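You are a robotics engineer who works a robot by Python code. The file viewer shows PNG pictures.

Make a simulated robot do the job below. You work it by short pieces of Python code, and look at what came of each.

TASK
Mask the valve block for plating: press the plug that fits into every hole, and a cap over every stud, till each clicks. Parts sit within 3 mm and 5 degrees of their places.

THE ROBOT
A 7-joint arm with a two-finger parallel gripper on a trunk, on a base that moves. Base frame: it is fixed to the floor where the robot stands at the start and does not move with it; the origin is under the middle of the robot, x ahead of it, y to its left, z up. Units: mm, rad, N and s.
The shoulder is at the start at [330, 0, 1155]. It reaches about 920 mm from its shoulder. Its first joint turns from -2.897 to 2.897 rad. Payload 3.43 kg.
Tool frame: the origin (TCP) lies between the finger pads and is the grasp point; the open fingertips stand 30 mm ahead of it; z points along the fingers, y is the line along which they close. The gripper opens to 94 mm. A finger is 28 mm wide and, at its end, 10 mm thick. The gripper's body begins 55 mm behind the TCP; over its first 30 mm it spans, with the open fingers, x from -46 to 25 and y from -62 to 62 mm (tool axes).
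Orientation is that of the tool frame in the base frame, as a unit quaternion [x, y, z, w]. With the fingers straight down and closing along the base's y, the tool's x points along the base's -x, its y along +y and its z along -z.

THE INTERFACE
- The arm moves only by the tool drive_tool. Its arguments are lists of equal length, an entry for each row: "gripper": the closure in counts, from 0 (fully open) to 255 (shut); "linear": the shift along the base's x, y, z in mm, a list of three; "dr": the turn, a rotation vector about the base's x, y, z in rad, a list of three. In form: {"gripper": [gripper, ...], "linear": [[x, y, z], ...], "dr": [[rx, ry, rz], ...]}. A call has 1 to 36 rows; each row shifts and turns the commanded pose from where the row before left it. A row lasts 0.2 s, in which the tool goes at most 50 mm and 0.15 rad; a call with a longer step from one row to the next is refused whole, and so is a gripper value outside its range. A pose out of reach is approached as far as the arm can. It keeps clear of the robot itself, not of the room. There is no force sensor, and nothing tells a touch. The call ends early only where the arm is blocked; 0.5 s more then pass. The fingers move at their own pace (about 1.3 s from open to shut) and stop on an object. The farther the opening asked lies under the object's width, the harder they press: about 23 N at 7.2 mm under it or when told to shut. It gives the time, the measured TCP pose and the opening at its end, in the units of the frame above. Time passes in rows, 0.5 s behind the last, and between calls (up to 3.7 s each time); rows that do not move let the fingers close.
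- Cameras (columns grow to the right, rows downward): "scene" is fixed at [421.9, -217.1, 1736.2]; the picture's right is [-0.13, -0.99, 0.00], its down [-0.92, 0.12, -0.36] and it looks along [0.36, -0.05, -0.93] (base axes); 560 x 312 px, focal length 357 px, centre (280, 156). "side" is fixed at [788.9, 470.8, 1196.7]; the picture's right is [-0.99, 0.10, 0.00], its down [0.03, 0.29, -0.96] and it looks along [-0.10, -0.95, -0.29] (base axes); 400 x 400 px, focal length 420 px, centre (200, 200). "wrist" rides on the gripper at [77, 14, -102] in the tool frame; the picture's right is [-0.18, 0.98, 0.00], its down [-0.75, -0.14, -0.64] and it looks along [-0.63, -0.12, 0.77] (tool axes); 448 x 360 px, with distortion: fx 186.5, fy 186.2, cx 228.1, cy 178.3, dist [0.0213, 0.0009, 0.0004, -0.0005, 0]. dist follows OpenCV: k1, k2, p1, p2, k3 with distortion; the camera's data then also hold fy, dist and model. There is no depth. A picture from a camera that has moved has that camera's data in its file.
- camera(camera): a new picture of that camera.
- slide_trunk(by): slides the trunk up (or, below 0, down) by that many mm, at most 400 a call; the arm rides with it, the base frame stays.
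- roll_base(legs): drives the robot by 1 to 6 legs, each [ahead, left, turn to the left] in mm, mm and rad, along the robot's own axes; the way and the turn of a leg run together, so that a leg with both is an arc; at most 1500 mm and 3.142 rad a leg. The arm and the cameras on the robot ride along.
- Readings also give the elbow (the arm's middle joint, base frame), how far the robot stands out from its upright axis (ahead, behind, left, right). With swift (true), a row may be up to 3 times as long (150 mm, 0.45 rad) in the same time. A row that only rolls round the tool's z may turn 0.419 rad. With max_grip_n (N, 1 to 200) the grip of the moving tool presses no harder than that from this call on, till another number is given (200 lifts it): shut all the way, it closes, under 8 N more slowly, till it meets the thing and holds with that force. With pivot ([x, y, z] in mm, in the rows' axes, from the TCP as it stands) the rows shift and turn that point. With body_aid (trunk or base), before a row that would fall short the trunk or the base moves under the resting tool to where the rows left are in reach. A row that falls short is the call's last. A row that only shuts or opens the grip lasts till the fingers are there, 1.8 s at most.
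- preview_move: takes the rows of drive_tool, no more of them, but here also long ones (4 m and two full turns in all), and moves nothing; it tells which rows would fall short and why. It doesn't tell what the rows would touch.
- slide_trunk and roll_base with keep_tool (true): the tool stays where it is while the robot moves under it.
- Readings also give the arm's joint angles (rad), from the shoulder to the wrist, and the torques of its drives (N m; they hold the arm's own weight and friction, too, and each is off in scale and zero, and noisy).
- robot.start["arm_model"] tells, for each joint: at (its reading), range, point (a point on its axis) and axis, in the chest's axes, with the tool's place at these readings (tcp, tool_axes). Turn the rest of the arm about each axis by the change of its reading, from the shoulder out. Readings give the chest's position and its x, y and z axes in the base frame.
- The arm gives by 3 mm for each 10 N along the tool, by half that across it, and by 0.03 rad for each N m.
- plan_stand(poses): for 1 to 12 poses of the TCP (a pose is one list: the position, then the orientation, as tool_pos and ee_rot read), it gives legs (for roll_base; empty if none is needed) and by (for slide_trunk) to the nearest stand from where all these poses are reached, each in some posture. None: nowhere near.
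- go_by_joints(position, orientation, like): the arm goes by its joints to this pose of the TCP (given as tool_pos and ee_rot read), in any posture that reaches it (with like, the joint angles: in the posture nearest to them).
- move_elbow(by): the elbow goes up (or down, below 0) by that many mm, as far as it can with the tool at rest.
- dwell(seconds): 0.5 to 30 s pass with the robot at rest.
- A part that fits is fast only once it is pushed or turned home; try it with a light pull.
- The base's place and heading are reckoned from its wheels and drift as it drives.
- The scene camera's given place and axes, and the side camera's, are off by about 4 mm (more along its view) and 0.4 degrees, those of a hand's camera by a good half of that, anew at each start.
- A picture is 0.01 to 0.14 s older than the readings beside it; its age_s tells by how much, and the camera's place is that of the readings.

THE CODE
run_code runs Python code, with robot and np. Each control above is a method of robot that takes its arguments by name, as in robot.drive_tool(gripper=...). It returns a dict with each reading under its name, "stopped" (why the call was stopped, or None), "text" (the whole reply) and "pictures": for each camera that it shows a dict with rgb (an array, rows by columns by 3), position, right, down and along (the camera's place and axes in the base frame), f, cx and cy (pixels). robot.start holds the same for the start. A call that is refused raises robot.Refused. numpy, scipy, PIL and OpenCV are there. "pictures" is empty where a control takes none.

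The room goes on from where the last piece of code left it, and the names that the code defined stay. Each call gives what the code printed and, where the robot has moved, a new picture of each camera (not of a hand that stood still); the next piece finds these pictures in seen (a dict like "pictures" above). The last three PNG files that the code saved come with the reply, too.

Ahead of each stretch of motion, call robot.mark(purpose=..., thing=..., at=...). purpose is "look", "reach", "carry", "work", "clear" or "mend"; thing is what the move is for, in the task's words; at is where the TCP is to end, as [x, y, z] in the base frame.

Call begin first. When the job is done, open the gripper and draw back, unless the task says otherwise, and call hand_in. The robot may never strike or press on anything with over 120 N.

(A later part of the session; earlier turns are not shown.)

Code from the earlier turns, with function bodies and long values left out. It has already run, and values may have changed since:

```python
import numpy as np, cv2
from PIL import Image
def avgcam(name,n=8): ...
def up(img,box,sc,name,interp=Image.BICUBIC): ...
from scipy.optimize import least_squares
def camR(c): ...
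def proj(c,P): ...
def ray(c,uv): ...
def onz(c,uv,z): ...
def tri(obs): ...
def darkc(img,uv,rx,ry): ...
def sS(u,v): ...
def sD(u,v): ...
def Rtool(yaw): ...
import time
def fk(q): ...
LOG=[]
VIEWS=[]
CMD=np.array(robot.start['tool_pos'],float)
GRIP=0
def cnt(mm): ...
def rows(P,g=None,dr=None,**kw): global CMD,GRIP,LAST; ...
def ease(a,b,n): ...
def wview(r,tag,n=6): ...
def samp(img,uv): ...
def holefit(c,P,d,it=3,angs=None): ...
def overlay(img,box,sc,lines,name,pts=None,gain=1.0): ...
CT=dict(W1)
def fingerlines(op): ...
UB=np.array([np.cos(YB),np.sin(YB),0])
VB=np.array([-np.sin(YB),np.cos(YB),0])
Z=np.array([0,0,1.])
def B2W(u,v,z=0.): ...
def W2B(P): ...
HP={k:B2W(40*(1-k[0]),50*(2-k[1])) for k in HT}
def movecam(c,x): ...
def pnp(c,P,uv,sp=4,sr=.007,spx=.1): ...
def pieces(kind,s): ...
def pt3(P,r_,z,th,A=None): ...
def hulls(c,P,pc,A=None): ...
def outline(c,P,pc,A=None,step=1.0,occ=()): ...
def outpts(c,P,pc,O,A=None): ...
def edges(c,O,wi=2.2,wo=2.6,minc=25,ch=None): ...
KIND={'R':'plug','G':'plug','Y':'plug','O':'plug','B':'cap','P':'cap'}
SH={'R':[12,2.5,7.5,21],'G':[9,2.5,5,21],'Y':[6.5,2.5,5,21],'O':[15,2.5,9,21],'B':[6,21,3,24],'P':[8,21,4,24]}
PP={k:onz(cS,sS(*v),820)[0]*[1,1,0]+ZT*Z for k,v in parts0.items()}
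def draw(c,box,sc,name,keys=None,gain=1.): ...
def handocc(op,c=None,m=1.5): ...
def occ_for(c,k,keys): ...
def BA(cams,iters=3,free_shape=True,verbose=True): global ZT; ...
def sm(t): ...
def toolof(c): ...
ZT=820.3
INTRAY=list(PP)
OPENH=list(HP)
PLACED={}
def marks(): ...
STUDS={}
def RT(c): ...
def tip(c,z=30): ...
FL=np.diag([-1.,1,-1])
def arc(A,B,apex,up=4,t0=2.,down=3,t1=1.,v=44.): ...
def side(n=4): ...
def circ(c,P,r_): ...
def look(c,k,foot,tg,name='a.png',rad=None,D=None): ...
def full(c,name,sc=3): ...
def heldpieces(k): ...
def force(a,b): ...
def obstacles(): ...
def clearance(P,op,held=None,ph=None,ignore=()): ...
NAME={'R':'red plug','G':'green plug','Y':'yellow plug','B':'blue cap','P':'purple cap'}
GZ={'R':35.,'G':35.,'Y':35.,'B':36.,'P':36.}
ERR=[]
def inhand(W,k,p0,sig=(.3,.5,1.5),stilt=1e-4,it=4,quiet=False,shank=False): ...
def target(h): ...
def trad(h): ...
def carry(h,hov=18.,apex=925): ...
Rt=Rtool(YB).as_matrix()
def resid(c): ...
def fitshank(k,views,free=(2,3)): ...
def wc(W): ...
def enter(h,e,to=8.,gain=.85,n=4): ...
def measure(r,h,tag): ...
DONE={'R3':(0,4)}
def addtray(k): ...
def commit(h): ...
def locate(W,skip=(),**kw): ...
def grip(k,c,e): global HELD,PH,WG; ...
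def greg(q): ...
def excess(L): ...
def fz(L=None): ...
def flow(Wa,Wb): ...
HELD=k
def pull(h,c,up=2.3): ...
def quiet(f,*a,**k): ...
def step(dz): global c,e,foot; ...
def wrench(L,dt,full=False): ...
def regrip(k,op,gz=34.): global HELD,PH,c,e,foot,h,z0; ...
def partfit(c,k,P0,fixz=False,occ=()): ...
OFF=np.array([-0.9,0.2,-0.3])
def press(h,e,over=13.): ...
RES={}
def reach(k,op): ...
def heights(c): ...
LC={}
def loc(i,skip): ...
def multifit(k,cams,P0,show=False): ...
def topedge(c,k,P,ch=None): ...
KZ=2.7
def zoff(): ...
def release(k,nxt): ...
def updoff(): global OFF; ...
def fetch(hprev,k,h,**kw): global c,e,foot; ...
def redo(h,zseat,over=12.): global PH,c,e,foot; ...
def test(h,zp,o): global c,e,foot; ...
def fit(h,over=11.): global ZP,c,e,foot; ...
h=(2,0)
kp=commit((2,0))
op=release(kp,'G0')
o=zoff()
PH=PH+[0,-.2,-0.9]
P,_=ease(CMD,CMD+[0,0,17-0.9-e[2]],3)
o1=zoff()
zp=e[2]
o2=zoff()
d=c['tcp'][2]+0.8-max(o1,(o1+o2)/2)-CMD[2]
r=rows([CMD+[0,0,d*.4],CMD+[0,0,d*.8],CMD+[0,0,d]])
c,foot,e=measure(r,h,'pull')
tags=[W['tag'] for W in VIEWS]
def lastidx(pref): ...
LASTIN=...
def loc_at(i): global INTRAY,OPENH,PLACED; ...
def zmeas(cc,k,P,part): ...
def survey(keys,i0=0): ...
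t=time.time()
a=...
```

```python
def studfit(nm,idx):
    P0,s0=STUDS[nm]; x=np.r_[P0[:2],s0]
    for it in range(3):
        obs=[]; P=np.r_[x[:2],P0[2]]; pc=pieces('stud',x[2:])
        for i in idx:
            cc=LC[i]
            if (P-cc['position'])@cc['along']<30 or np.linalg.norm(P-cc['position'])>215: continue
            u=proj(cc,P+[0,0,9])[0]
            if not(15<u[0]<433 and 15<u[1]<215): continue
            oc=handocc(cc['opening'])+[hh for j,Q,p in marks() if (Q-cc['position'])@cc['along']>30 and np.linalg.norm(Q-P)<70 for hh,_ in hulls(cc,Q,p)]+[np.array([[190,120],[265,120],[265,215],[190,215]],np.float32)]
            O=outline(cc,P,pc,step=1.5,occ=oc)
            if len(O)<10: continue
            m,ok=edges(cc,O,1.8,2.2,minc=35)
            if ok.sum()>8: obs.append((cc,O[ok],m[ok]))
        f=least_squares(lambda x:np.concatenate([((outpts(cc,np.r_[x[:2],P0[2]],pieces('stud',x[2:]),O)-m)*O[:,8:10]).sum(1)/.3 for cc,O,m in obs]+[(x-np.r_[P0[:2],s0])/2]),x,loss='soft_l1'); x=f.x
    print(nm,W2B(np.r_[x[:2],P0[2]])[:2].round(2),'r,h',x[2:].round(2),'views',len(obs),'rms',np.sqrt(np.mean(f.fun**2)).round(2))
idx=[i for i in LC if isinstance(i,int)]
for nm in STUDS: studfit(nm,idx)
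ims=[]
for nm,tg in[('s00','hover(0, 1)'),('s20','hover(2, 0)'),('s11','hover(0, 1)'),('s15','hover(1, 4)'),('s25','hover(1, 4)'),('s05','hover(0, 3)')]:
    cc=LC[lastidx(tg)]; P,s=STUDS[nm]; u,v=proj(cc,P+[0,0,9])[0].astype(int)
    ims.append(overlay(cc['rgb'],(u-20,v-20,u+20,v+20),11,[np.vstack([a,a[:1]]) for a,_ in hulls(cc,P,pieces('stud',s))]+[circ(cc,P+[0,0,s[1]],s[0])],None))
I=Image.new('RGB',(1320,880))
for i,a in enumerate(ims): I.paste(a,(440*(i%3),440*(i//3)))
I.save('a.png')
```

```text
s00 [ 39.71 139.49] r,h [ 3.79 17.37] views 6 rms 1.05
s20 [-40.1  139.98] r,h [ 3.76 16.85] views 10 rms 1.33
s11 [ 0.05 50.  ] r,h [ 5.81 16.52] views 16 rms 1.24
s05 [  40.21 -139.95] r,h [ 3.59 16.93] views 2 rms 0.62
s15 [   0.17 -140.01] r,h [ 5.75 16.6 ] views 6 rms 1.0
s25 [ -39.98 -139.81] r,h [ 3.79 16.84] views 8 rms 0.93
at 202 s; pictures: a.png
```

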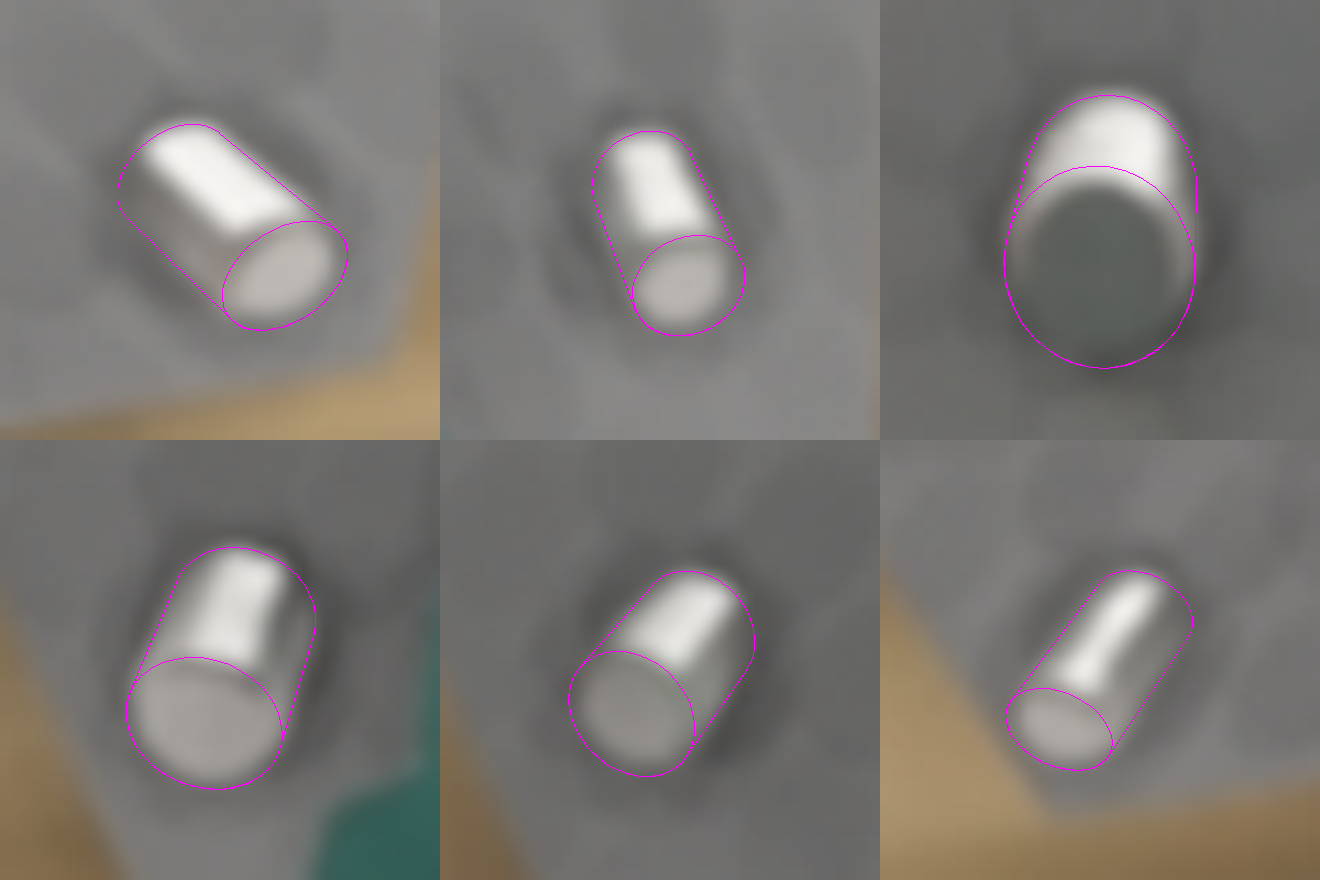

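```python
GZ.update(B=37.,P=37.)
def reach(k,op):
    g=PP[k]+[0,0,GZ[k[0]]]
    robot.mark(purpose='reach',thing=NAME[k[0]],at=g.round(1).tolist())
    P=arc(CMD,g-OFF,914,up=3,t0=2.,down=5,t1=2.7)
    cl=clearance(P,op); print('clear',cl)
    assert cl[0][0]>-0.6 and (cl[0][0]>1.5 or cl[0][1] in(k,list(DONE)[-1],HELD)),'path too close'
    r=rows(P); W=wview(r,'at'+k,4); c=locate(W,skip=[k])
    if k[0] in 'BP':   # the cap's own place, from this close view
        pc=pieces('cap',SH[k[0]]); x=np.r_[PP[k][:2],0.]
        for i in range(3):
            O=outline(c,np.r_[x[:2],ZT],pc,step=.7,occ=handocc(W['opening'])); m,ok=edges(c,O); O,m=O[ok],m[ok]
            x=least_squares(lambda x:np.r_[(((outpts(c,np.r_[x[:2],ZT],pc,O)-m)*O[:,8:10]).sum(1)+x[2])/.3,x[2]/.2],x,loss='soft_l1').x
        print('  cap shift',(x[:2]-PP[k][:2]).round(2),x[2].round(2),len(O)); PP[k]=np.r_[x[:2],ZT]
    e=tip(c,GZ[k[0]])-PP[k]
    print('  grip err (u,v,z)',np.round([e@UB,e@VB,e[2]],2)); ERR.append((W['q'],c['tcp']-CMD,'reach')); return c,e
fetch((1,0),'B0','s00',hov=22.5,apex=920); h='s00'; heights(c)
x,m=inhand(VIEWS[-1],HELD,PH,sig=(1,.3,.05),stilt=.05)
def lookcap(c,foot,h,name='a.png'):
    D=side(); ims=[]; pc=heldpieces(HELD); P,s=STUDS[h]
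    for cam,w,hh,sc,g in[(c,29,33,12,1.3),(D,17,20,20,1.8)]:
        u,v=proj(cam,(foot+P)/2+[0,0,8])[0].astype(int)
        L=[np.vstack([a,a[:1]]) for a,_ in hulls(cam,foot,pc)]+[np.vstack([a,a[:1]]) for a,_ in hulls(cam,P,pieces('stud',s))]
        ims.append(overlay(cam['rgb'],(u-w,v-hh,u+w,v+hh),sc,L,None,gain=g))
    I=Image.new('RGB',(1400,800));I.paste(ims[0],(0,0));I.paste(ims[1],(700,0));I.save(name)
lookcap(c,foot,h)
```

```text
t203.1 n2 cmd[ 699.03 -208.99  875.48] meas-cmd[-0.63 -0.11  1.52] rot[-0.0055  0.0046  0.0002] open 28.9 stop None
clear ((np.float64(4.1), 'G0'), np.float64(0.8))
t206.3 n14 cmd[ 913.3  -346.54  856.46] meas-cmd[ 0.3  -1.46  2.44] rot[ 0.      0.     -0.0038] open 28.9 stop None
  atB0: tcp(B)[238.51   9.69  13.01] -cmd[-0.89 -1.08  2.05] tilt[ 0.0008 -0.0052 -0.0015] corr[-0.6 -1.  -0.1][ 0.0022 -0.005  -0.0005] n11 rms0.74
  cap shift [-0.03 -0.13] -0.05 113
  grip err (u,v,z) [ 0.14 -0.7   1.21]
t207.3 n1 cmd[ 913.3  -346.54  856.46] meas-cmd[ 0.7  -1.56  2.74] rot[ 0.0002  0.002  -0.0038] open 13.1 stop None
  gripB0: tcp(B)[238.68   9.38  13.36] -cmd[-0.78 -1.42  2.4 ] tilt[ 0.0002 -0.0061 -0.0016] corr[-1.  -1.1 -0.2][ 0.0017 -0.006  -0.0007] n11 rms0.73
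  before [ 0.15  0.7  38.21] after [ 0.36  1.02 38.56]
  in hand [ 0.27 -0.1  38.69] tilt -0.0 n 38 rms 0.26
clear ((np.float64(15.6), 'R0'), np.float64(22.5))
t210.4 n13 cmd[ 746.98 -177.95  905.23] meas-cmd[-0.38 -0.55  1.87] rot[ 0.0002  0.002  -0.0038] open 13.1 stop None
   hover s00 foot-target [ 0.02  0.35 22.53] tcp-cmd [-0.72 -0.06  1.49] tilt [-0.0008 -0.0029 -0.0022] n 17 rms 0.81
  heights R1:+0.12 R0:+0.42 G0:+0.09 G1:-0.30 G2:-0.29 Y3:+0.26 Y2:+0.24 Y1:+0.80 Y0:+0.66
  in hand [ 0.03 -0.34 38.69] tilt -0.019 n 37 rms 0.27
at 210 s; pictures: scene, wrist, side, a.png
```

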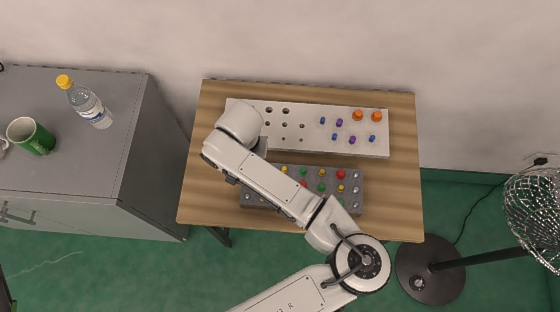

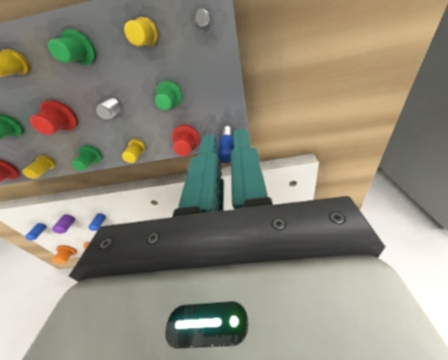

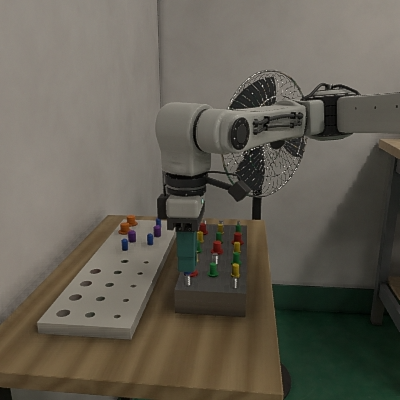

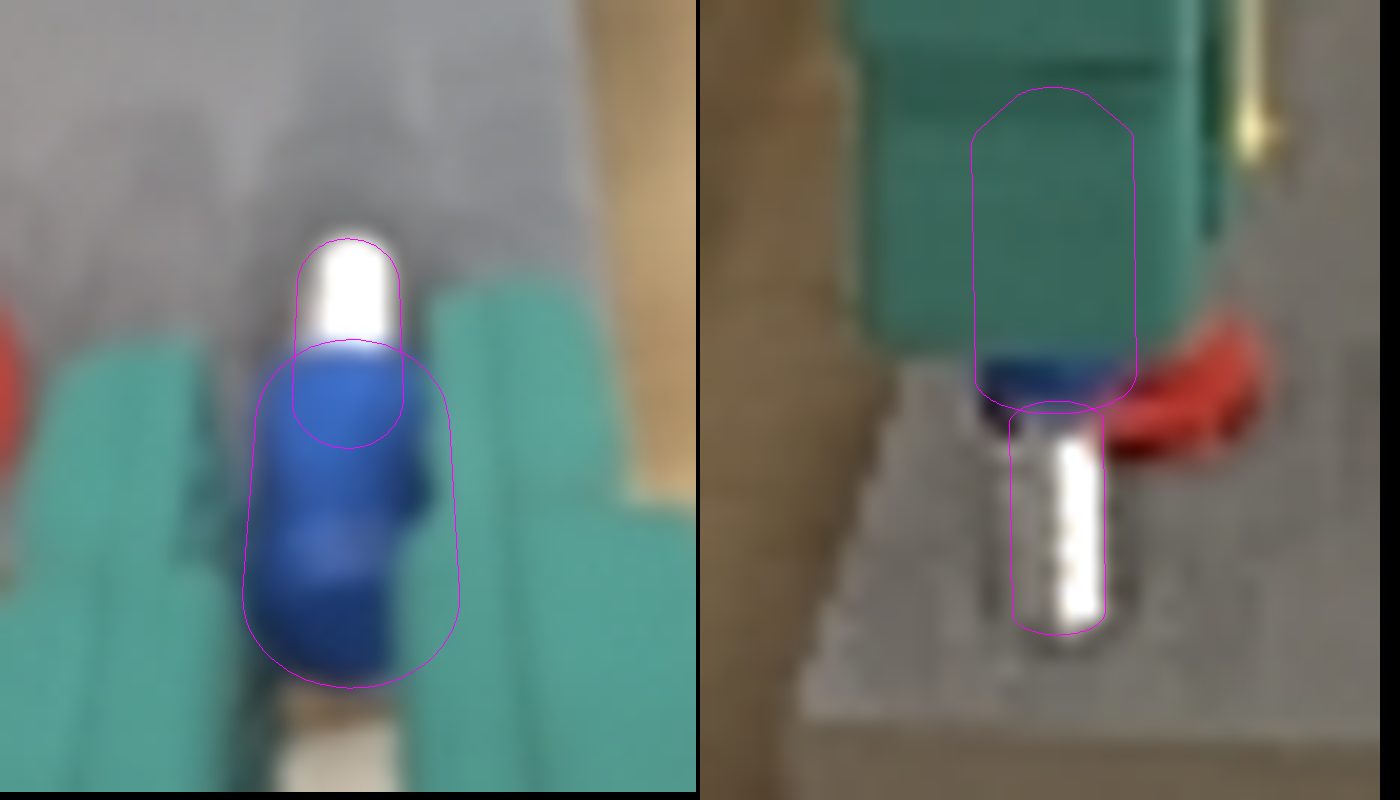

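```python
c,foot,e=enter(h,e,to=12.); o1=zoff(); print(fz().round(1),o1)
assert e[2]<14.3 and fz()[2]>-5
c,foot,e=press(h,e,8.); zp=e[2]; o2=zoff(); print(o2)
x,m=inhand(VIEWS[-1],HELD,PH,sig=(.05,.2,3))
lookcap(c,foot,h)
```

```text
t211.4 n4 cmd[ 746.96 -178.25  894.7 ] meas-cmd[0.04 0.35 1.4 ] rot[ 0.0002  0.002  -0.0038] open 13.1 stop None
   enter s00 foot-target [ 0.15 -0.26 12.66] tcp-cmd [-0.6  -0.39  2.15] tilt [-0.0003 -0.0035 -0.0017] n 17 rms 0.79
[ 0.  -0.   0.2] 2.21016132979219
t212.7 n5 cmd[ 746.96 -178.25  874.04] meas-cmd[-1.16 -0.45 10.26] rot[-0.0002 -0.002  -0.0018] open 13.6 stop None
  force [  3.1  -0.9 -20.1]
   press s00 foot-target [ 0.09  0.07 -0.61] tcp-cmd [-0.77 -0.04  9.54] tilt [-0.0009 -0.0063  0.0002] n 13 rms 0.8
2.112153309574877
  in hand [ 0.27 -0.01 38.83] tilt 0.0 n 40 rms 0.19
at 213 s; pictures: scene, wrist, side, a.png
```

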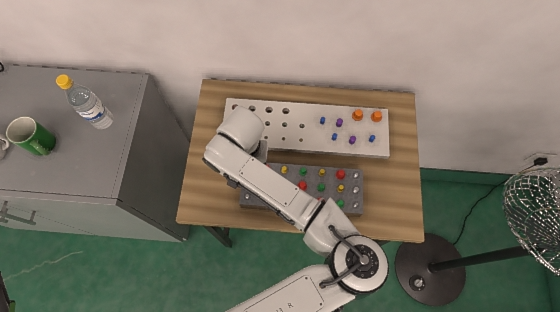

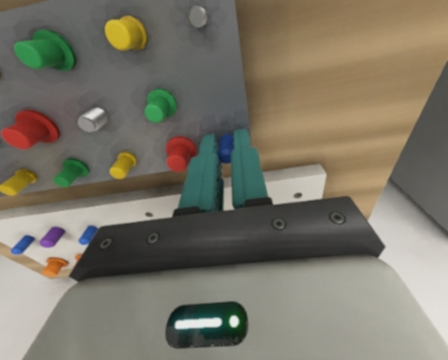

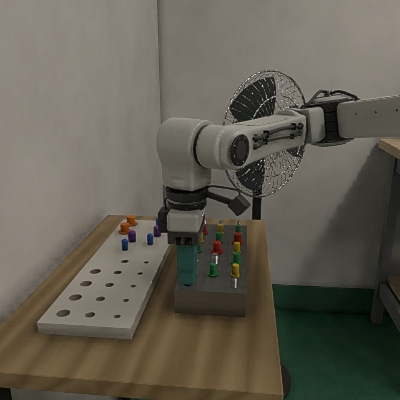

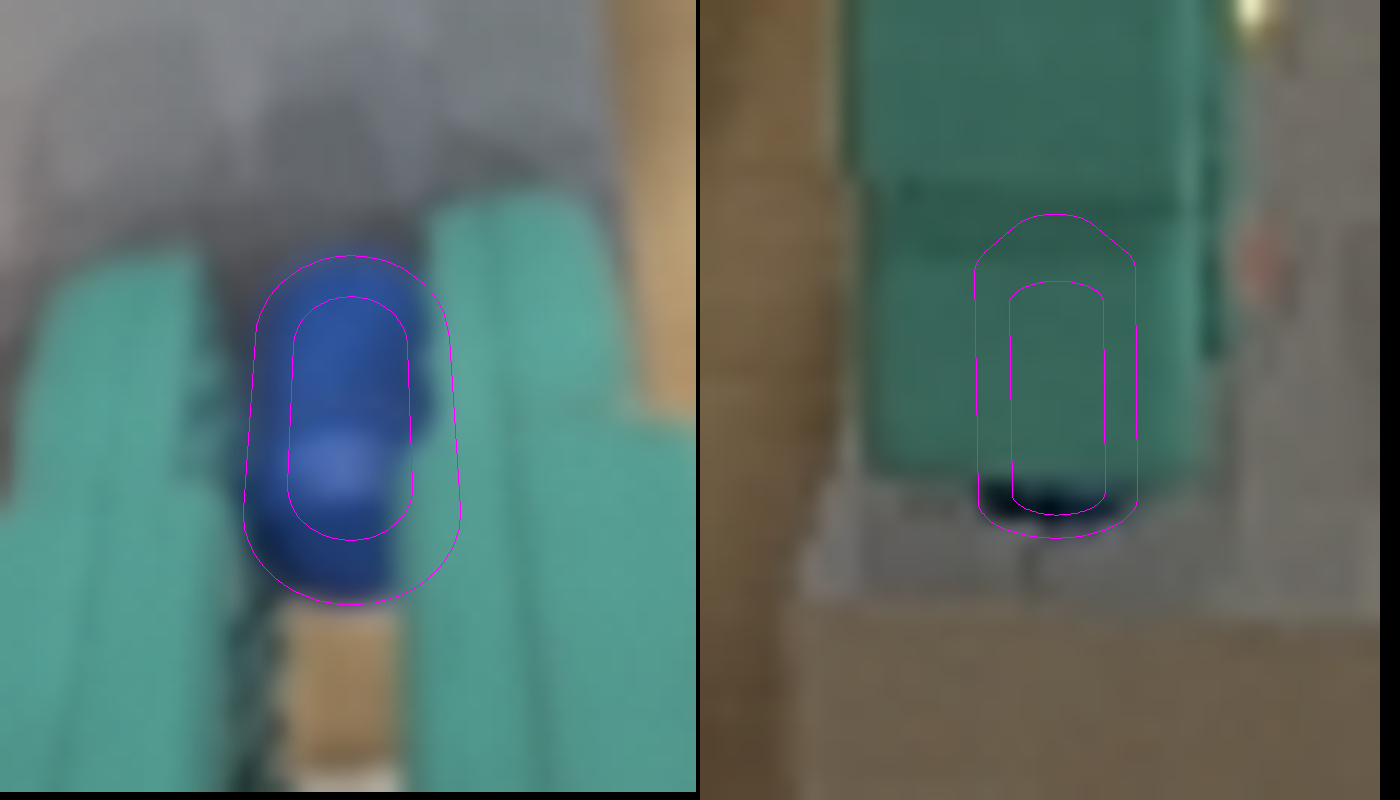

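```python
def test(h,zp,o):
    global c,foot,e
    need=lambda:min(5.,3.6+.3*np.hypot(*fz()[:2]))
    up=float(np.clip(1.3-o,-2.2,3.)); d=c['tcp'][2]+up-CMD[2]; print('  offset',round(o,2),'up',round(up,2))
    r=rows([CMD+[0,0,d*.4],CMD+[0,0,d*.8],CMD+[0,0,d]]); print('  force',fz().round(1)); c,foot,e=measure(r,h,'pull')
    for i in range(6):
        if e[2]-zp>0.4: print('== LOOSE'); return False
        if fz()[2]>need(): break
        r=rows([CMD+[0,0,float(np.clip((need()-fz()[2])/KZ*.7,.3,.9))]]); print('  force',fz().round(1)); c,foot,e=measure(r,h,'pull')
    ok=e[2]-zp<0.4 and fz()[2]>need(); print('== holds' if ok else '== NOT OK',HELD,h); RES[HELD]=(h,fz().round(1).tolist(),round(e[2]-zp,2)); return ok
cpress=c
test(h,zp,2.15)
tags=[W['tag'] for W in VIEWS]
cs=[locate(VIEWS[lastidx(t)],skip=['Y1','Y0','G0'],quiet=True) for t in('hovers00','enters00','presss00')]
for k in('Y0','Y1','Y2','Y3','G0','G1','G2'): print(k,[None if (z:=zmeas(cc,k,PLACED[k],0)) is None else np.round(z,2).tolist() for cc in cs])
```

```text
offset 2.15 up -0.85
t213.6 n3 cmd[ 746.96 -178.25  882.73] meas-cmd[-1.16 -0.55  1.57] rot[ 0.002  -0.0002 -0.0018] open 13.1 stop None
  force [-1.5 -1.8  5. ]
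   pull s00 foot-target [ 0.12  0.08 -0.85] tcp-cmd [-0.67 -0.11  0.61] tilt [ 0.0012 -0.0046 -0.0013] n 13 rms 0.8
== holds B0 s00
Y0 [[0.94, 0.6], [0.63, 0.66], [0.43, 0.77]]
Y1 [[0.52, 0.66], [0.52, 0.69], [0.24, 0.77]]
Y2 [None, None, None]
Y3 [[0.47, 0.84], [0.2, 0.88], [0.32, 0.9]]
G0 [[-0.0, 0.49], [0.21, 0.54], [0.05, 0.61]]
G1 [[0.25, 0.85], [0.1, 0.93], [0.09, 1.11]]
G2 [[0.4, 0.71], [0.37, 0.77], [0.22, 0.86]]
at 214 s; pictures: scene, wrist, side
```

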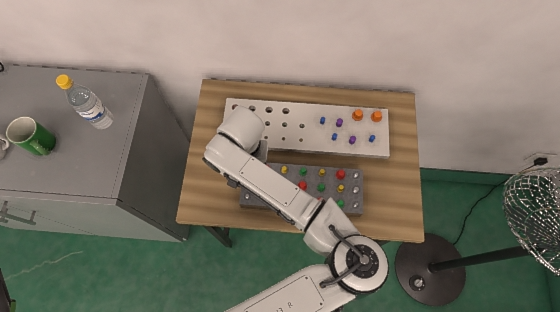

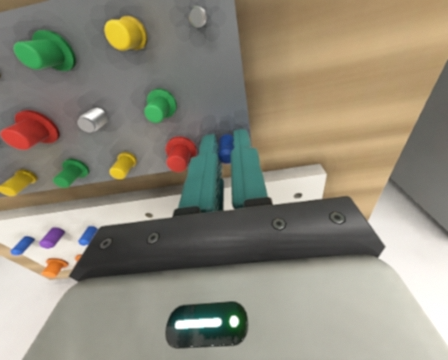

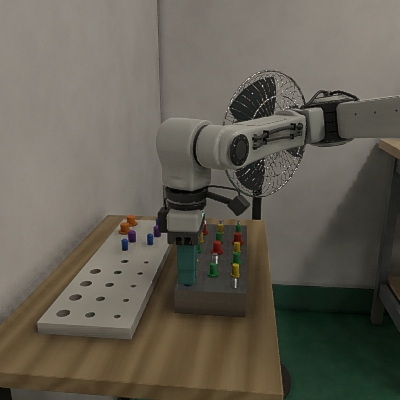

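```python
g=PP['B3']+[0,0,37]-OFF
r=robot.preview_move(gripper=[GRIP]*3,linear=[[0,0,30],(g+[0,0,57]-CMD-[0,0,30]).tolist(),[0,0,-57]],dr=[[0,0,0]]*3); print(r['text'])
def fitcap(h,over=8.5):
    global c,foot,e,ZP
    x,m=inhand(VIEWS[-1],HELD,PH,sig=(1,.3,.05),stilt=.05)
    assert np.hypot(e[0],e[1])<4 and abs(x[0]-PH[0])<.8 and abs(x[3])<.06
    c,foot,e=enter(h,e,to=12.); o1=zoff(); print('  force',fz().round(1))
    assert e[2]<14.5 and fz()[2]>-5,'did not enter'
    c,foot,e=press(h,e,over); ZP=zp=e[2]; o2=zoff()
    assert -4<zp<.5,'not flush'
    assert test(h,zp,max(o1,(o1+o2)/2)-.1),'came loose'
if 'every row is in reach' in r['text']:
    fetch('s00','B3','s05',hov=22.5,apex=920); h='s05'; heights(c); lookcap(c,foot,h)
    print(LOG[-2]['joint angles'],LOG[-2]['chest position'])
```

```text
every row is in reach
t214.8 n2 cmd[ 746.96 -178.25  880.32] meas-cmd[-0.26 -0.05  2.18] rot[ 0.002  -0.0002 -0.0038] open 28.4 stop None
clear ((np.float64(3.2), 'R0'), np.float64(6.1))
t218.9 n18 cmd[ 795.05 -525.22  856.01] meas-cmd[-0.15 -0.78  2.09] rot[ 0.002  -0.0002 -0.0038] open 28.4 stop None
  atB3: tcp(B)[ 160.81 -189.09   11.85] -cmd[-0.6  -0.28  1.34] tilt[ 0.0004 -0.0051 -0.0012] corr[-0.4 -0.4 -1.2][ 0.0007 -0.0029 -0.0009] n4 rms0.39
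  cap shift [0.02 0.49] -0.02 114
  grip err (u,v,z) [ 0.5  -0.33  0.06]
t219.8 n1 cmd[ 795.05 -525.22  856.01] meas-cmd[-0.65 -0.48  1.69] rot[ 0.002  -0.0002 -0.0038] open 12.8 stop None
  gripB3: tcp(B)[ 161.24 -189.04   10.99] -cmd[-0.16 -0.31  0.47] tilt[ 0.0008 -0.0056 -0.0008] corr[-0.9  0.6 -0.2][ 0.0012 -0.0041 -0.0008] n5 rms0.40
  before [ 0.5   0.33 37.05] after [ 0.94  0.25 36.18]
  in hand [ 0.79  0.09 36.32] tilt -0.0 n 37 rms 0.2
clear ((np.float64(15.6), 'R3'), np.float64(22.5))
t222.2 n10 cmd[ 688.2  -452.23  903.6 ] meas-cmd[ 1.2  -2.17  1.3 ] rot[ 0.0022  0.0018 -0.0038] open 12.8 stop None
   hover s05 foot-target [-0.13 -0.08 23.26] tcp-cmd [-0.82 -0.37  1.48] tilt [ 0.0039 -0.0039 -0.0022] n 13 rms 0.64
  heights R3:+0.12 R1:+0.15 G2:-0.06 G3:-0.39 Y4:+0.24 Y3:+0.64
[1.103, 1.426, -1.569, 0.719, 1.475, -1.461, -0.162] [330.1, 0.1, 1155.8]
at 222 s; pictures: scene, wrist, side, a.png
```

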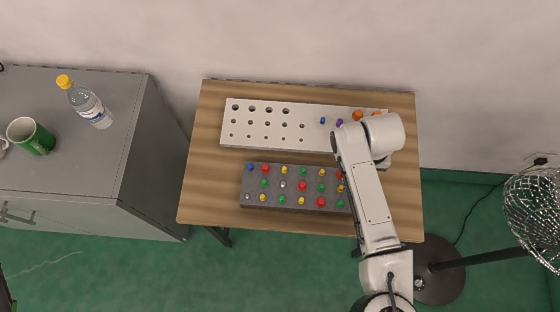

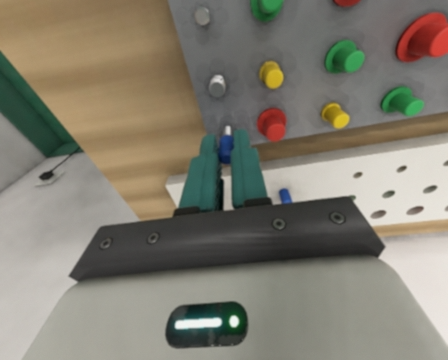

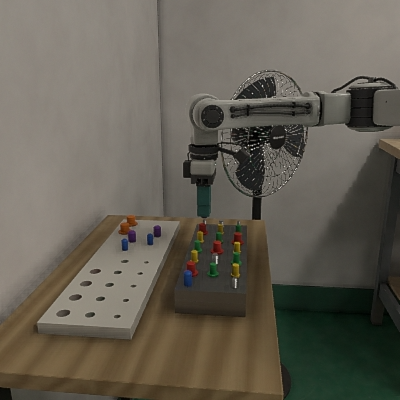

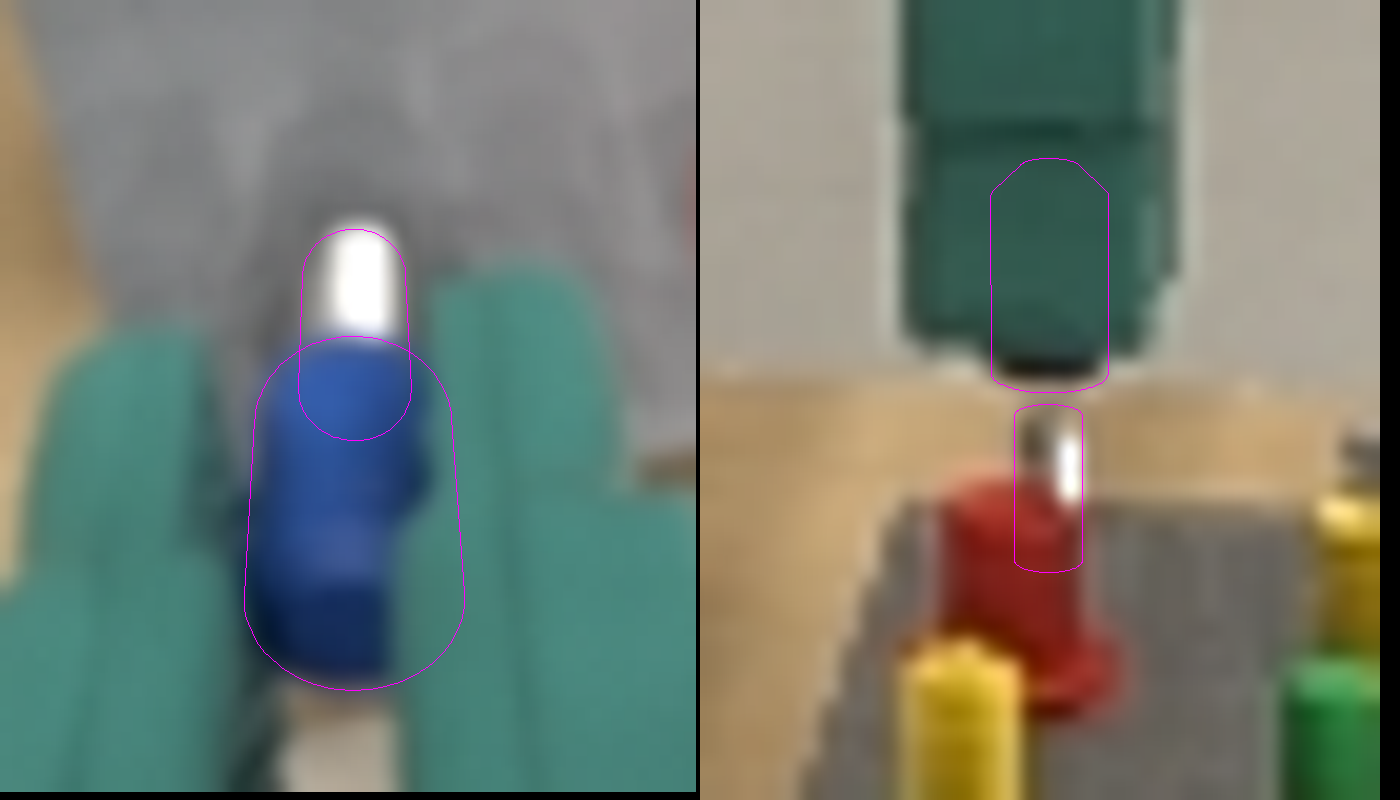

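```python
fitcap(h); heights(c)
fetch('s05','P1','s15',hov=22.5,apex=920); h='s15'; heights(c); lookcap(c,foot,h)
```

```text
in hand [ 1.01  0.22 36.32] tilt 0.02 n 37 rms 0.25
t223.3 n4 cmd[ 688.31 -452.15  892.34] meas-cmd[-0.61 -1.65  3.16] rot[ 0.002  -0.0002 -0.0018] open 12.8 stop None
   enter s05 foot-target [-0.35 -0.64 12.61] tcp-cmd [-1.15 -0.99  2.1 ] tilt [ 0.0039 -0.004  -0.0014] n 13 rms 0.7
  force [-0.  -0.5 -0.6]
t224.4 n5 cmd[ 688.31 -452.15  871.23] meas-cmd[ 0.19 -0.25 11.57] rot[ 0.0038 -0.0024 -0.0018] open 12.7 stop None
  force [  2.5  -5.1 -17.7]
   press s05 foot-target [-0.3  0.1  0. ] tcp-cmd [-1.11 -0.25 10.6 ] tilt [ 0.0039 -0.0043 -0.0007] n 12 rms 0.71
  offset 2.86 up -1.56
t225.1 n3 cmd[ 688.31 -452.15  880.27] meas-cmd[ 0.29 -0.15  2.43] rot[ 0.0035 -0.0044 -0.0018] open 12.7 stop None
  force [-2.3 -1.4 -0.4]
   pull s05 foot-target [-0.25  0.16  0.02] tcp-cmd [-1.13 -0.15  1.57] tilt [ 0.0027 -0.006  -0.0006] n 12 rms 0.7
t225.6 n1 cmd[ 688.31 -452.15  881.17] meas-cmd[ 0.29 -0.15  1.53] rot[ 0.0016 -0.0042 -0.0018] open 12.7 stop None
  force [-4.8  2.   4.9]
   pull s05 foot-target [-0.2   0.2  -0.04] tcp-cmd [-1.09 -0.13  0.61] tilt [ 0.0032 -0.0064 -0.0017] n 12 rms 0.72
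t225.9 n1 cmd[ 688.31 -452.15  881.47] meas-cmd[ 0.29 -0.15  1.23] rot[ 0.0038 -0.0024 -0.0018] open 12.7 stop None
  force [-0.2  0.3  2.8]
   pull s05 foot-target [-0.19  0.22 -0.06] tcp-cmd [-1.07 -0.13  0.3 ] tilt [ 0.0037 -0.006  -0.0015] n 12 rms 0.72
t226.2 n1 cmd[ 688.31 -452.15  881.77] meas-cmd[ 0.29 -0.15  0.93] rot[ 0.0038 -0.0024 -0.0018] open 12.7 stop None
  force [-1.   0.8  4.6]
   pull s05 foot-target [-0.23  0.21  0.04] tcp-cmd [-1.07 -0.14  0.09] tilt [ 0.0039 -0.0049 -0.0019] n 12 rms 0.71
== holds B3 s05
  heights R3:+0.07 G2:+0.06 G3:-0.17 Y4:+0.42 Y3:+0.31
t227.1 n2 cmd[ 688.31 -452.15  879.51] meas-cmd[-0.61 -0.25  3.39] rot[ 0.0018 -0.0022 -0.0018] open 32.8 stop None
clear ((np.float64(1.8), 'R3'), np.float64(4.7))
t229.4 n9 cmd[ 798.21 -469.64  856.59] meas-cmd[ 0.19 -0.86  2.71] rot[ 0.004  -0.0004 -0.0018] open 32.8 stop None
  atP1: tcp(B)[ 151.99 -134.34   13.56] -cmd[-0.8  -0.47  2.47] tilt[ 0.0037 -0.0046 -0.0001] corr[-1.1 -0.1 -1.3][ 0.0011 -0.0033  0.0011] n5 rms0.60
  cap shift [-0.21 -0.08] 0.02 134
  grip err (u,v,z) [ 0.32 -0.13  1.76]
t230.3 n1 cmd[ 798.21 -469.64  856.59] meas-cmd[-0.51 -0.16  2.01] rot[ 0.004  -0.0004 -0.0018] open 17.1 stop None
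  gripP1: tcp(B)[ 152.18 -134.6    12.75] -cmd[-0.67 -0.77  1.67] tilt[ 0.0037 -0.0046 -0.0008] corr[-0.7  1.4 -0.3][ 0.0025 -0.004   0.0012] n5 rms0.62
  before [ 0.33  0.12 38.76] after [ 0.52  0.38 37.95]
  in hand [ 0.43 -0.08 38.11] tilt -0.0 n 61 rms 0.15
clear ((np.float64(7.9), 'B3'), np.float64(22.5))
t232.6 n10 cmd[ 648.92 -443.37  904.89] meas-cmd[ 0.68 -1.03  1.81] rot[ 0.002  -0.0002 -0.0038] open 17.1 stop None
   hover s15 foot-target [-0.07 -0.52 22.37] tcp-cmd [-0.96 -0.91  1.09] tilt [ 0.0024 -0.0057 -0.0016] n 15 rms 0.69
  heights R2:+0.24 R1:-0.04 G2:-0.37 G3:-0.57 G4:-0.06 Y4:+0.47 Y3:+0.25 Y2:+0.18
at 233 s; pictures: scene, wrist, side, a.png
```

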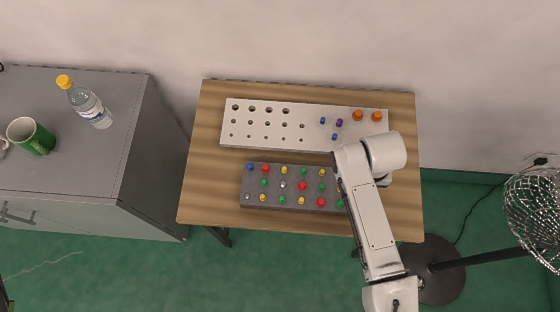

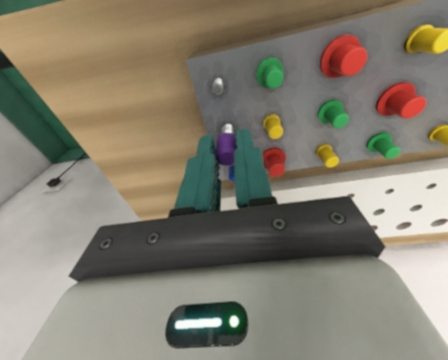

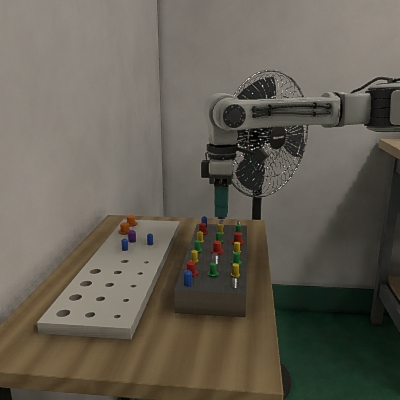

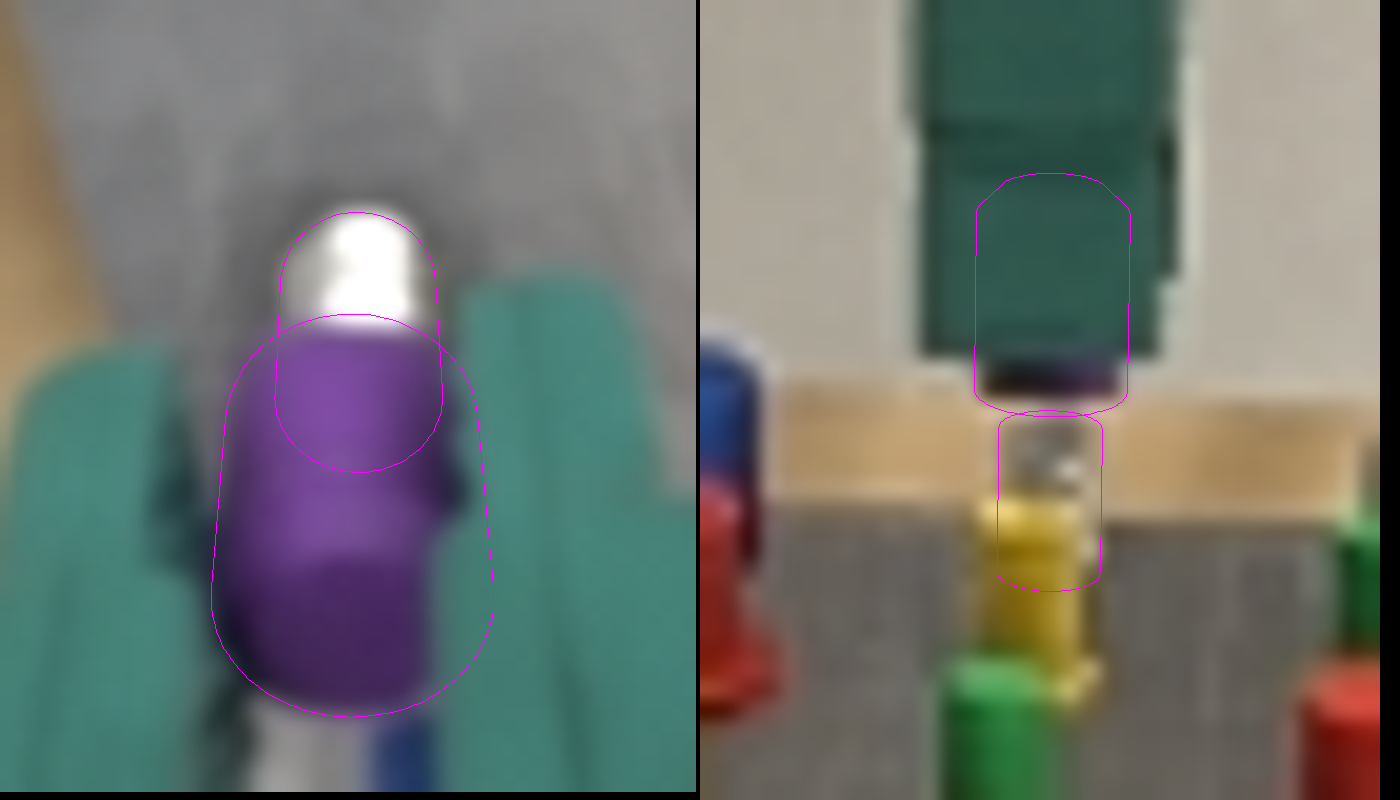

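```python
fitcap(h,9.); heights(c)
fetch('s15','B2','s25',hov=22.5,apex=920); h='s25'; heights(c); lookcap(c,foot,h)
fitcap(h,9.); heights(c)
```

```text
in hand [-0.18 -0.61 38.11] tilt -0.069 n 56 rms 0.45
Traceback (most recent call last):
  File "code64", line 2, in <module>
    fitcap(h,9.); heights(c)
    ~~~~~~^^^^^^
  File "code62", line 7, in fitcap
    assert np.hypot(e[0],e[1])<4 and abs(x[0]-PH[0])<.8 and abs(x[3])<.06
           ^^^^^^^^^^^^^^^^^^^^^^^^^^^^^^^^^^^^^^^^^^^^^^^^^^^^^^^^^^^^^^
AssertionError
at 233 s; pictures: none, as the robot has not moved
```

```python
A_,B_=VIEWS[-2],VIEWS[-1]; print(A_['tag'],B_['tag'])
L=[np.vstack([a,a[:1]]) for a,_ in hulls(CT,PH,heldpieces(HELD),FL)]
I=Image.new('RGB',(1200,900))
I.paste(overlay(A_['rgb'],(206,118,246,178),15,L,None,gain=1.4),(0,0));I.paste(overlay(B_['rgb'],(206,118,246,178),15,L,None,gain=1.4),(600,0));I.save('a.png')
for W in(A_,B_):
    print(np.round(W['rgb'][130:170,220:223].mean(1)@[.5,-1,.5]).astype(int))
```

```text
gripP1 hovers15
[-2  0  4 12 22 31 36 39 40 40 40 41 40 40 40 41 42 44 45 45 45 44 43 42 40 38 37 35 34 33 31 29 25 19 12  7  2  0 -1 -1]
[ 0  3  8 17 29 39 45 47 47 47 47 46 45 44 42 42 42 43 44 44 43 42 40 38 36 33 32 30 29 28 27 24 21 16 10  5  2  1  0  0]
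at 233 s; pictures: a.png
```

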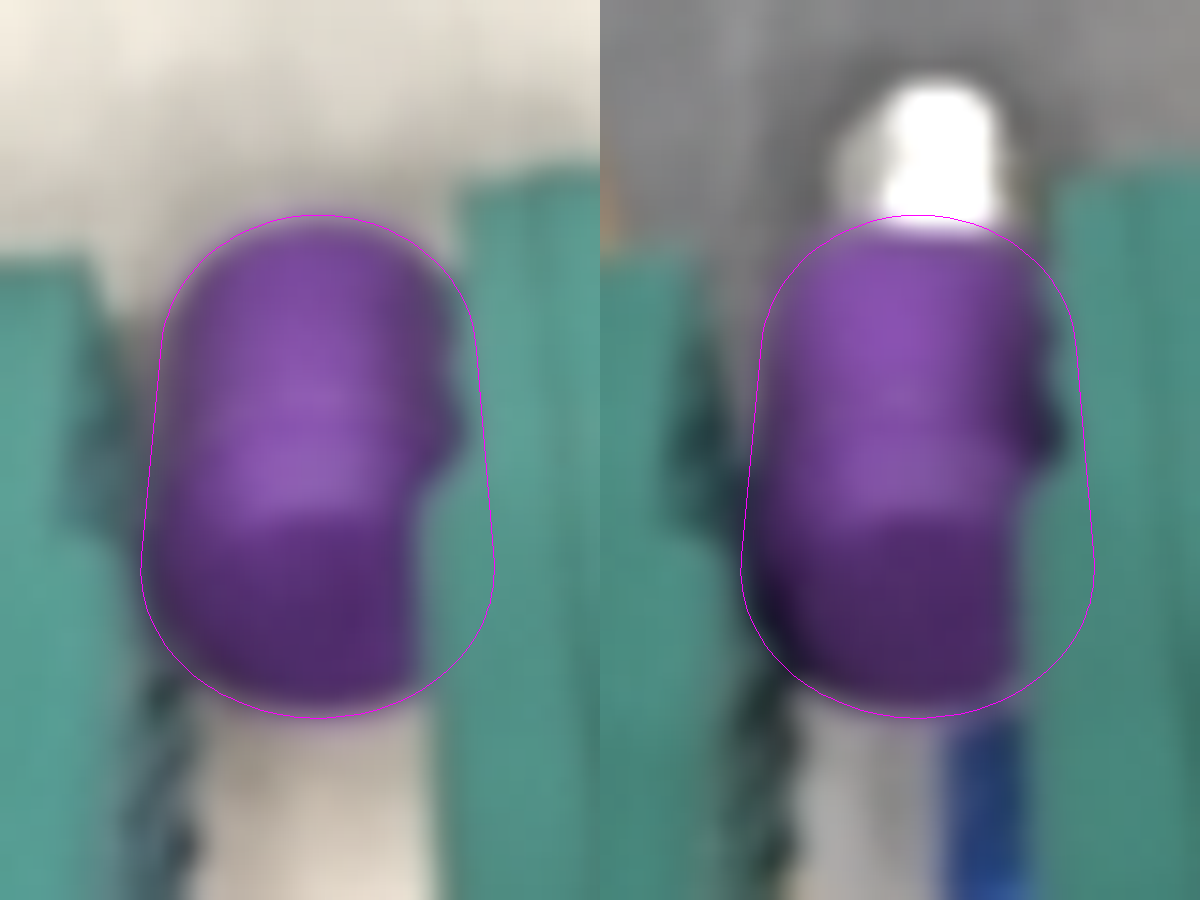

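```python
def fitcap(h,over=9.):
    global c,foot,e,ZP
    x,m=inhand(VIEWS[-1],HELD,PH,sig=(1,.3,.05),stilt=.05)
    assert np.hypot(e[0],e[1])<4 and abs(x[0]-PH[0])<1. and abs(x[3])<.1
    c,foot,e=enter(h,e,to=12.); o1=zoff(); print('  force',fz().round(1))
    assert e[2]<14.5 and fz()[2]>-5,'did not enter'
    c,foot,e=press(h,e,over); ZP=zp=e[2]; o2=zoff()
    assert -4<zp<.5,'not flush'
    assert test(h,zp,max(o1,(o1+o2)/2)-.2),'came loose'
fitcap(h); heights(c)
fetch('s15','B2','s25',hov=22.5,apex=920); h='s25'; heights(c); lookcap(c,foot,h)
fitcap(h); heights(c)
```

```text
in hand [-0.18 -0.61 38.11] tilt -0.069 n 56 rms 0.45
t233.7 n4 cmd[ 648.98 -442.93  894.52] meas-cmd[-0.98 -1.17  0.58] rot[ 0.004  -0.0004 -0.0038] open 17.1 stop None
   enter s15 foot-target [-0.24 -0.4  12.26] tcp-cmd [-1.22 -1.26  1.35] tilt [ 0.0034 -0.0065 -0.0015] n 15 rms 0.68
  force [ 0.2 -0.2 -0.4]
t234.8 n5 cmd[ 648.98 -442.93  873.26] meas-cmd[-0.38 -1.67  9.54] rot[ 0.0018 -0.0022 -0.0038] open 17.1 stop None
  force [  3.5  -3.1 -18.6]
   press s15 foot-target [ 0.13  0.08 -0.73] tcp-cmd [-0.84 -0.75  9.62] tilt [ 0.0026 -0.0061 -0.0014] n 13 rms 0.66
  offset 1.76 up -0.46
t235.7 n3 cmd[ 648.98 -442.93  882.42] meas-cmd[-0.38 -1.67  0.38] rot[ 0.002  -0.0002 -0.0018] open 17.1 stop None
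  force [ 1.3 -0.2  0.7]
   pull s15 foot-target [ 0.15  0.09 -0.75] tcp-cmd [-0.82 -0.71  0.44] tilt [ 0.0015 -0.0061 -0.0011] n 13 rms 0.66
t236.0 n1 cmd[ 648.98 -442.93  883.26] meas-cmd[-0.48 -1.67 -0.46] rot[ 0.0018 -0.0022 -0.0018] open 17.1 stop None
  force [-3.   1.7  5. ]
   pull s15 foot-target [ 0.14  0.08 -0.74] tcp-cmd [-0.82 -0.72 -0.39] tilt [ 0.0016 -0.0058 -0.001 ] n 13 rms 0.67
== holds P1 s15
  heights R2:+0.09 R1:-0.08 G2:-0.01 G3:-0.35 G4:+0.17 Y4:+0.50 Y3:+0.02
t236.9 n2 cmd[ 648.98 -442.93  880.84] meas-cmd[-1.78 -1.67  3.06] rot[ 0.0018 -0.0022 -0.0018] open 33.0 stop None
clear ((np.float64(5.5), 'Y4'), np.float64(6.5))
t239.4 n11 cmd[ 814.43 -421.09  856.17] meas-cmd[ 0.27 -2.21  1.63] rot[ 0.0018 -0.0022 -0.0018] open 33.0 stop None
  atB2: tcp(B)[157.88 -84.07  12.29] -cmd[-0.65 -1.14  1.62] tilt[ 0.001  -0.0058 -0.0007] corr[-0.9  1.  -0. ][-0.0005 -0.0031 -0.0003] n7 rms0.74
  cap shift [-0.05  0.05] 0.0 114
  grip err (u,v,z) [ 0.65 -0.78  0.49]
t240.4 n1 cmd[ 814.43 -421.09  856.17] meas-cmd[-0.13 -2.01  1.23] rot[ 0.0018 -0.0022 -0.0018] open 12.8 stop None
  gripB2: tcp(B)[157.19 -84.3   12.07] -cmd[-1.37 -1.22  1.4 ] tilt[ 0.0009 -0.0061 -0.0008] corr[-0.5  0.2 -0. ][-0.0001 -0.0048 -0.0009] n8 rms0.72
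  before [ 0.65  0.78 37.49] after [-0.02  1.   37.27]
  in hand [-0.39 -0.   37.52] tilt -0.0 n 36 rms 0.35
clear ((np.float64(9.5), 'P1'), np.float64(22.5))
t243.0 n12 cmd[ 609.13 -434.55  904.63] meas-cmd[-0.33 -0.05  2.07] rot[ 0.0018 -0.0022 -0.0018] open 12.7 stop None
   hover s25 foot-target [-0.64  0.2  23.42] tcp-cmd [-1.67 -0.39  1.8 ] tilt [ 0.0005 -0.0063 -0.0003] n 14 rms 0.61
  heights R2:+0.24 R1:-0.10 G2:-0.24 G3:-0.30 G4:-0.23 Y2:+0.21 Y1:+0.15
  in hand [-0.52 -0.28 37.52] tilt -0.033 n 35 rms 0.39
t244.3 n4 cmd[ 609.67 -434.72  893.21] meas-cmd[-1.37 -1.68  3.09] rot[ 0.0018 -0.0022 -0.0018] open 12.7 stop None
   enter s25 foot-target [ 0.55 -0.57 12.69] tcp-cmd [-1.07 -0.97  2.49] tilt [-0.     -0.0076 -0.0005] n 14 rms 0.6
  force [ 0.7 -1.3 -1.5]
t245.4 n5 cmd[ 609.67 -434.72  871.52] meas-cmd[-0.77 -1.28 11.98] rot[-0.0004 -0.004   0.0002] open 12.7 stop None
  force [  3.3  -3.9 -19.9]
   press s25 foot-target [ 0.68  0.26 -1.05] tcp-cmd [-0.99 -0.08 10.45] tilt [-0.0014 -0.0089  0.0009] n 13 rms 0.65
  offset 2.31 up -1.01
t246.2 n3 cmd[ 609.67 -434.72  880.96] meas-cmd[-0.67 -1.28  2.44] rot[ 0.0018 -0.0022  0.0002] open 12.7 stop None
  force [-0.5  0.5  2.2]
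   pull s25 foot-target [ 0.68  0.29 -1.09] tcp-cmd [-0.96 -0.12  0.97] tilt [ 0.0003 -0.008   0.0014] n 13 rms 0.66
t246.7 n1 cmd[ 609.67 -434.72  881.37] meas-cmd[-0.67 -1.38  2.13] rot[ 0.004  -0.0004  0.0002] open 12.7 stop None
  force [ 2.5 -3.   4. ]
   pull s25 foot-target [ 0.66  0.13 -0.99] tcp-cmd [-0.96 -0.28  0.65] tilt [ 0.0002 -0.0075  0.0008] n 13 rms 0.7
t247.0 n1 cmd[ 609.67 -434.72  881.67] meas-cmd[-0.57 -1.38  1.83] rot[ 0.004  -0.0004  0.0002] open 12.7 stop None
  force [ 2.3 -2.4  3.7]
   pull s25 foot-target [ 0.64  0.15 -1.01] tcp-cmd [-0.89 -0.32  0.34] tilt [ 0.0018 -0.0051  0.0006] n 13 rms 0.69
t247.3 n1 cmd[ 609.67 -434.72  881.97] meas-cmd[-0.67 -1.28  1.53] rot[ 0.004  -0.0004  0.0002] open 12.7 stop None
  force [-0.   0.   4.4]
   pull s25 foot-target [ 0.66  0.14 -1.01] tcp-cmd [-0.86 -0.32  0.03] tilt [ 0.0016 -0.0048  0.0008] n 13 rms 0.67
== holds B2 s25
  heights R2:+0.05 R1:-0.11 G2:-0.03 G3:-0.15 G4:-0.10 Y2:-0.09
at 247 s; pictures: scene, wrist, side, a.png
```

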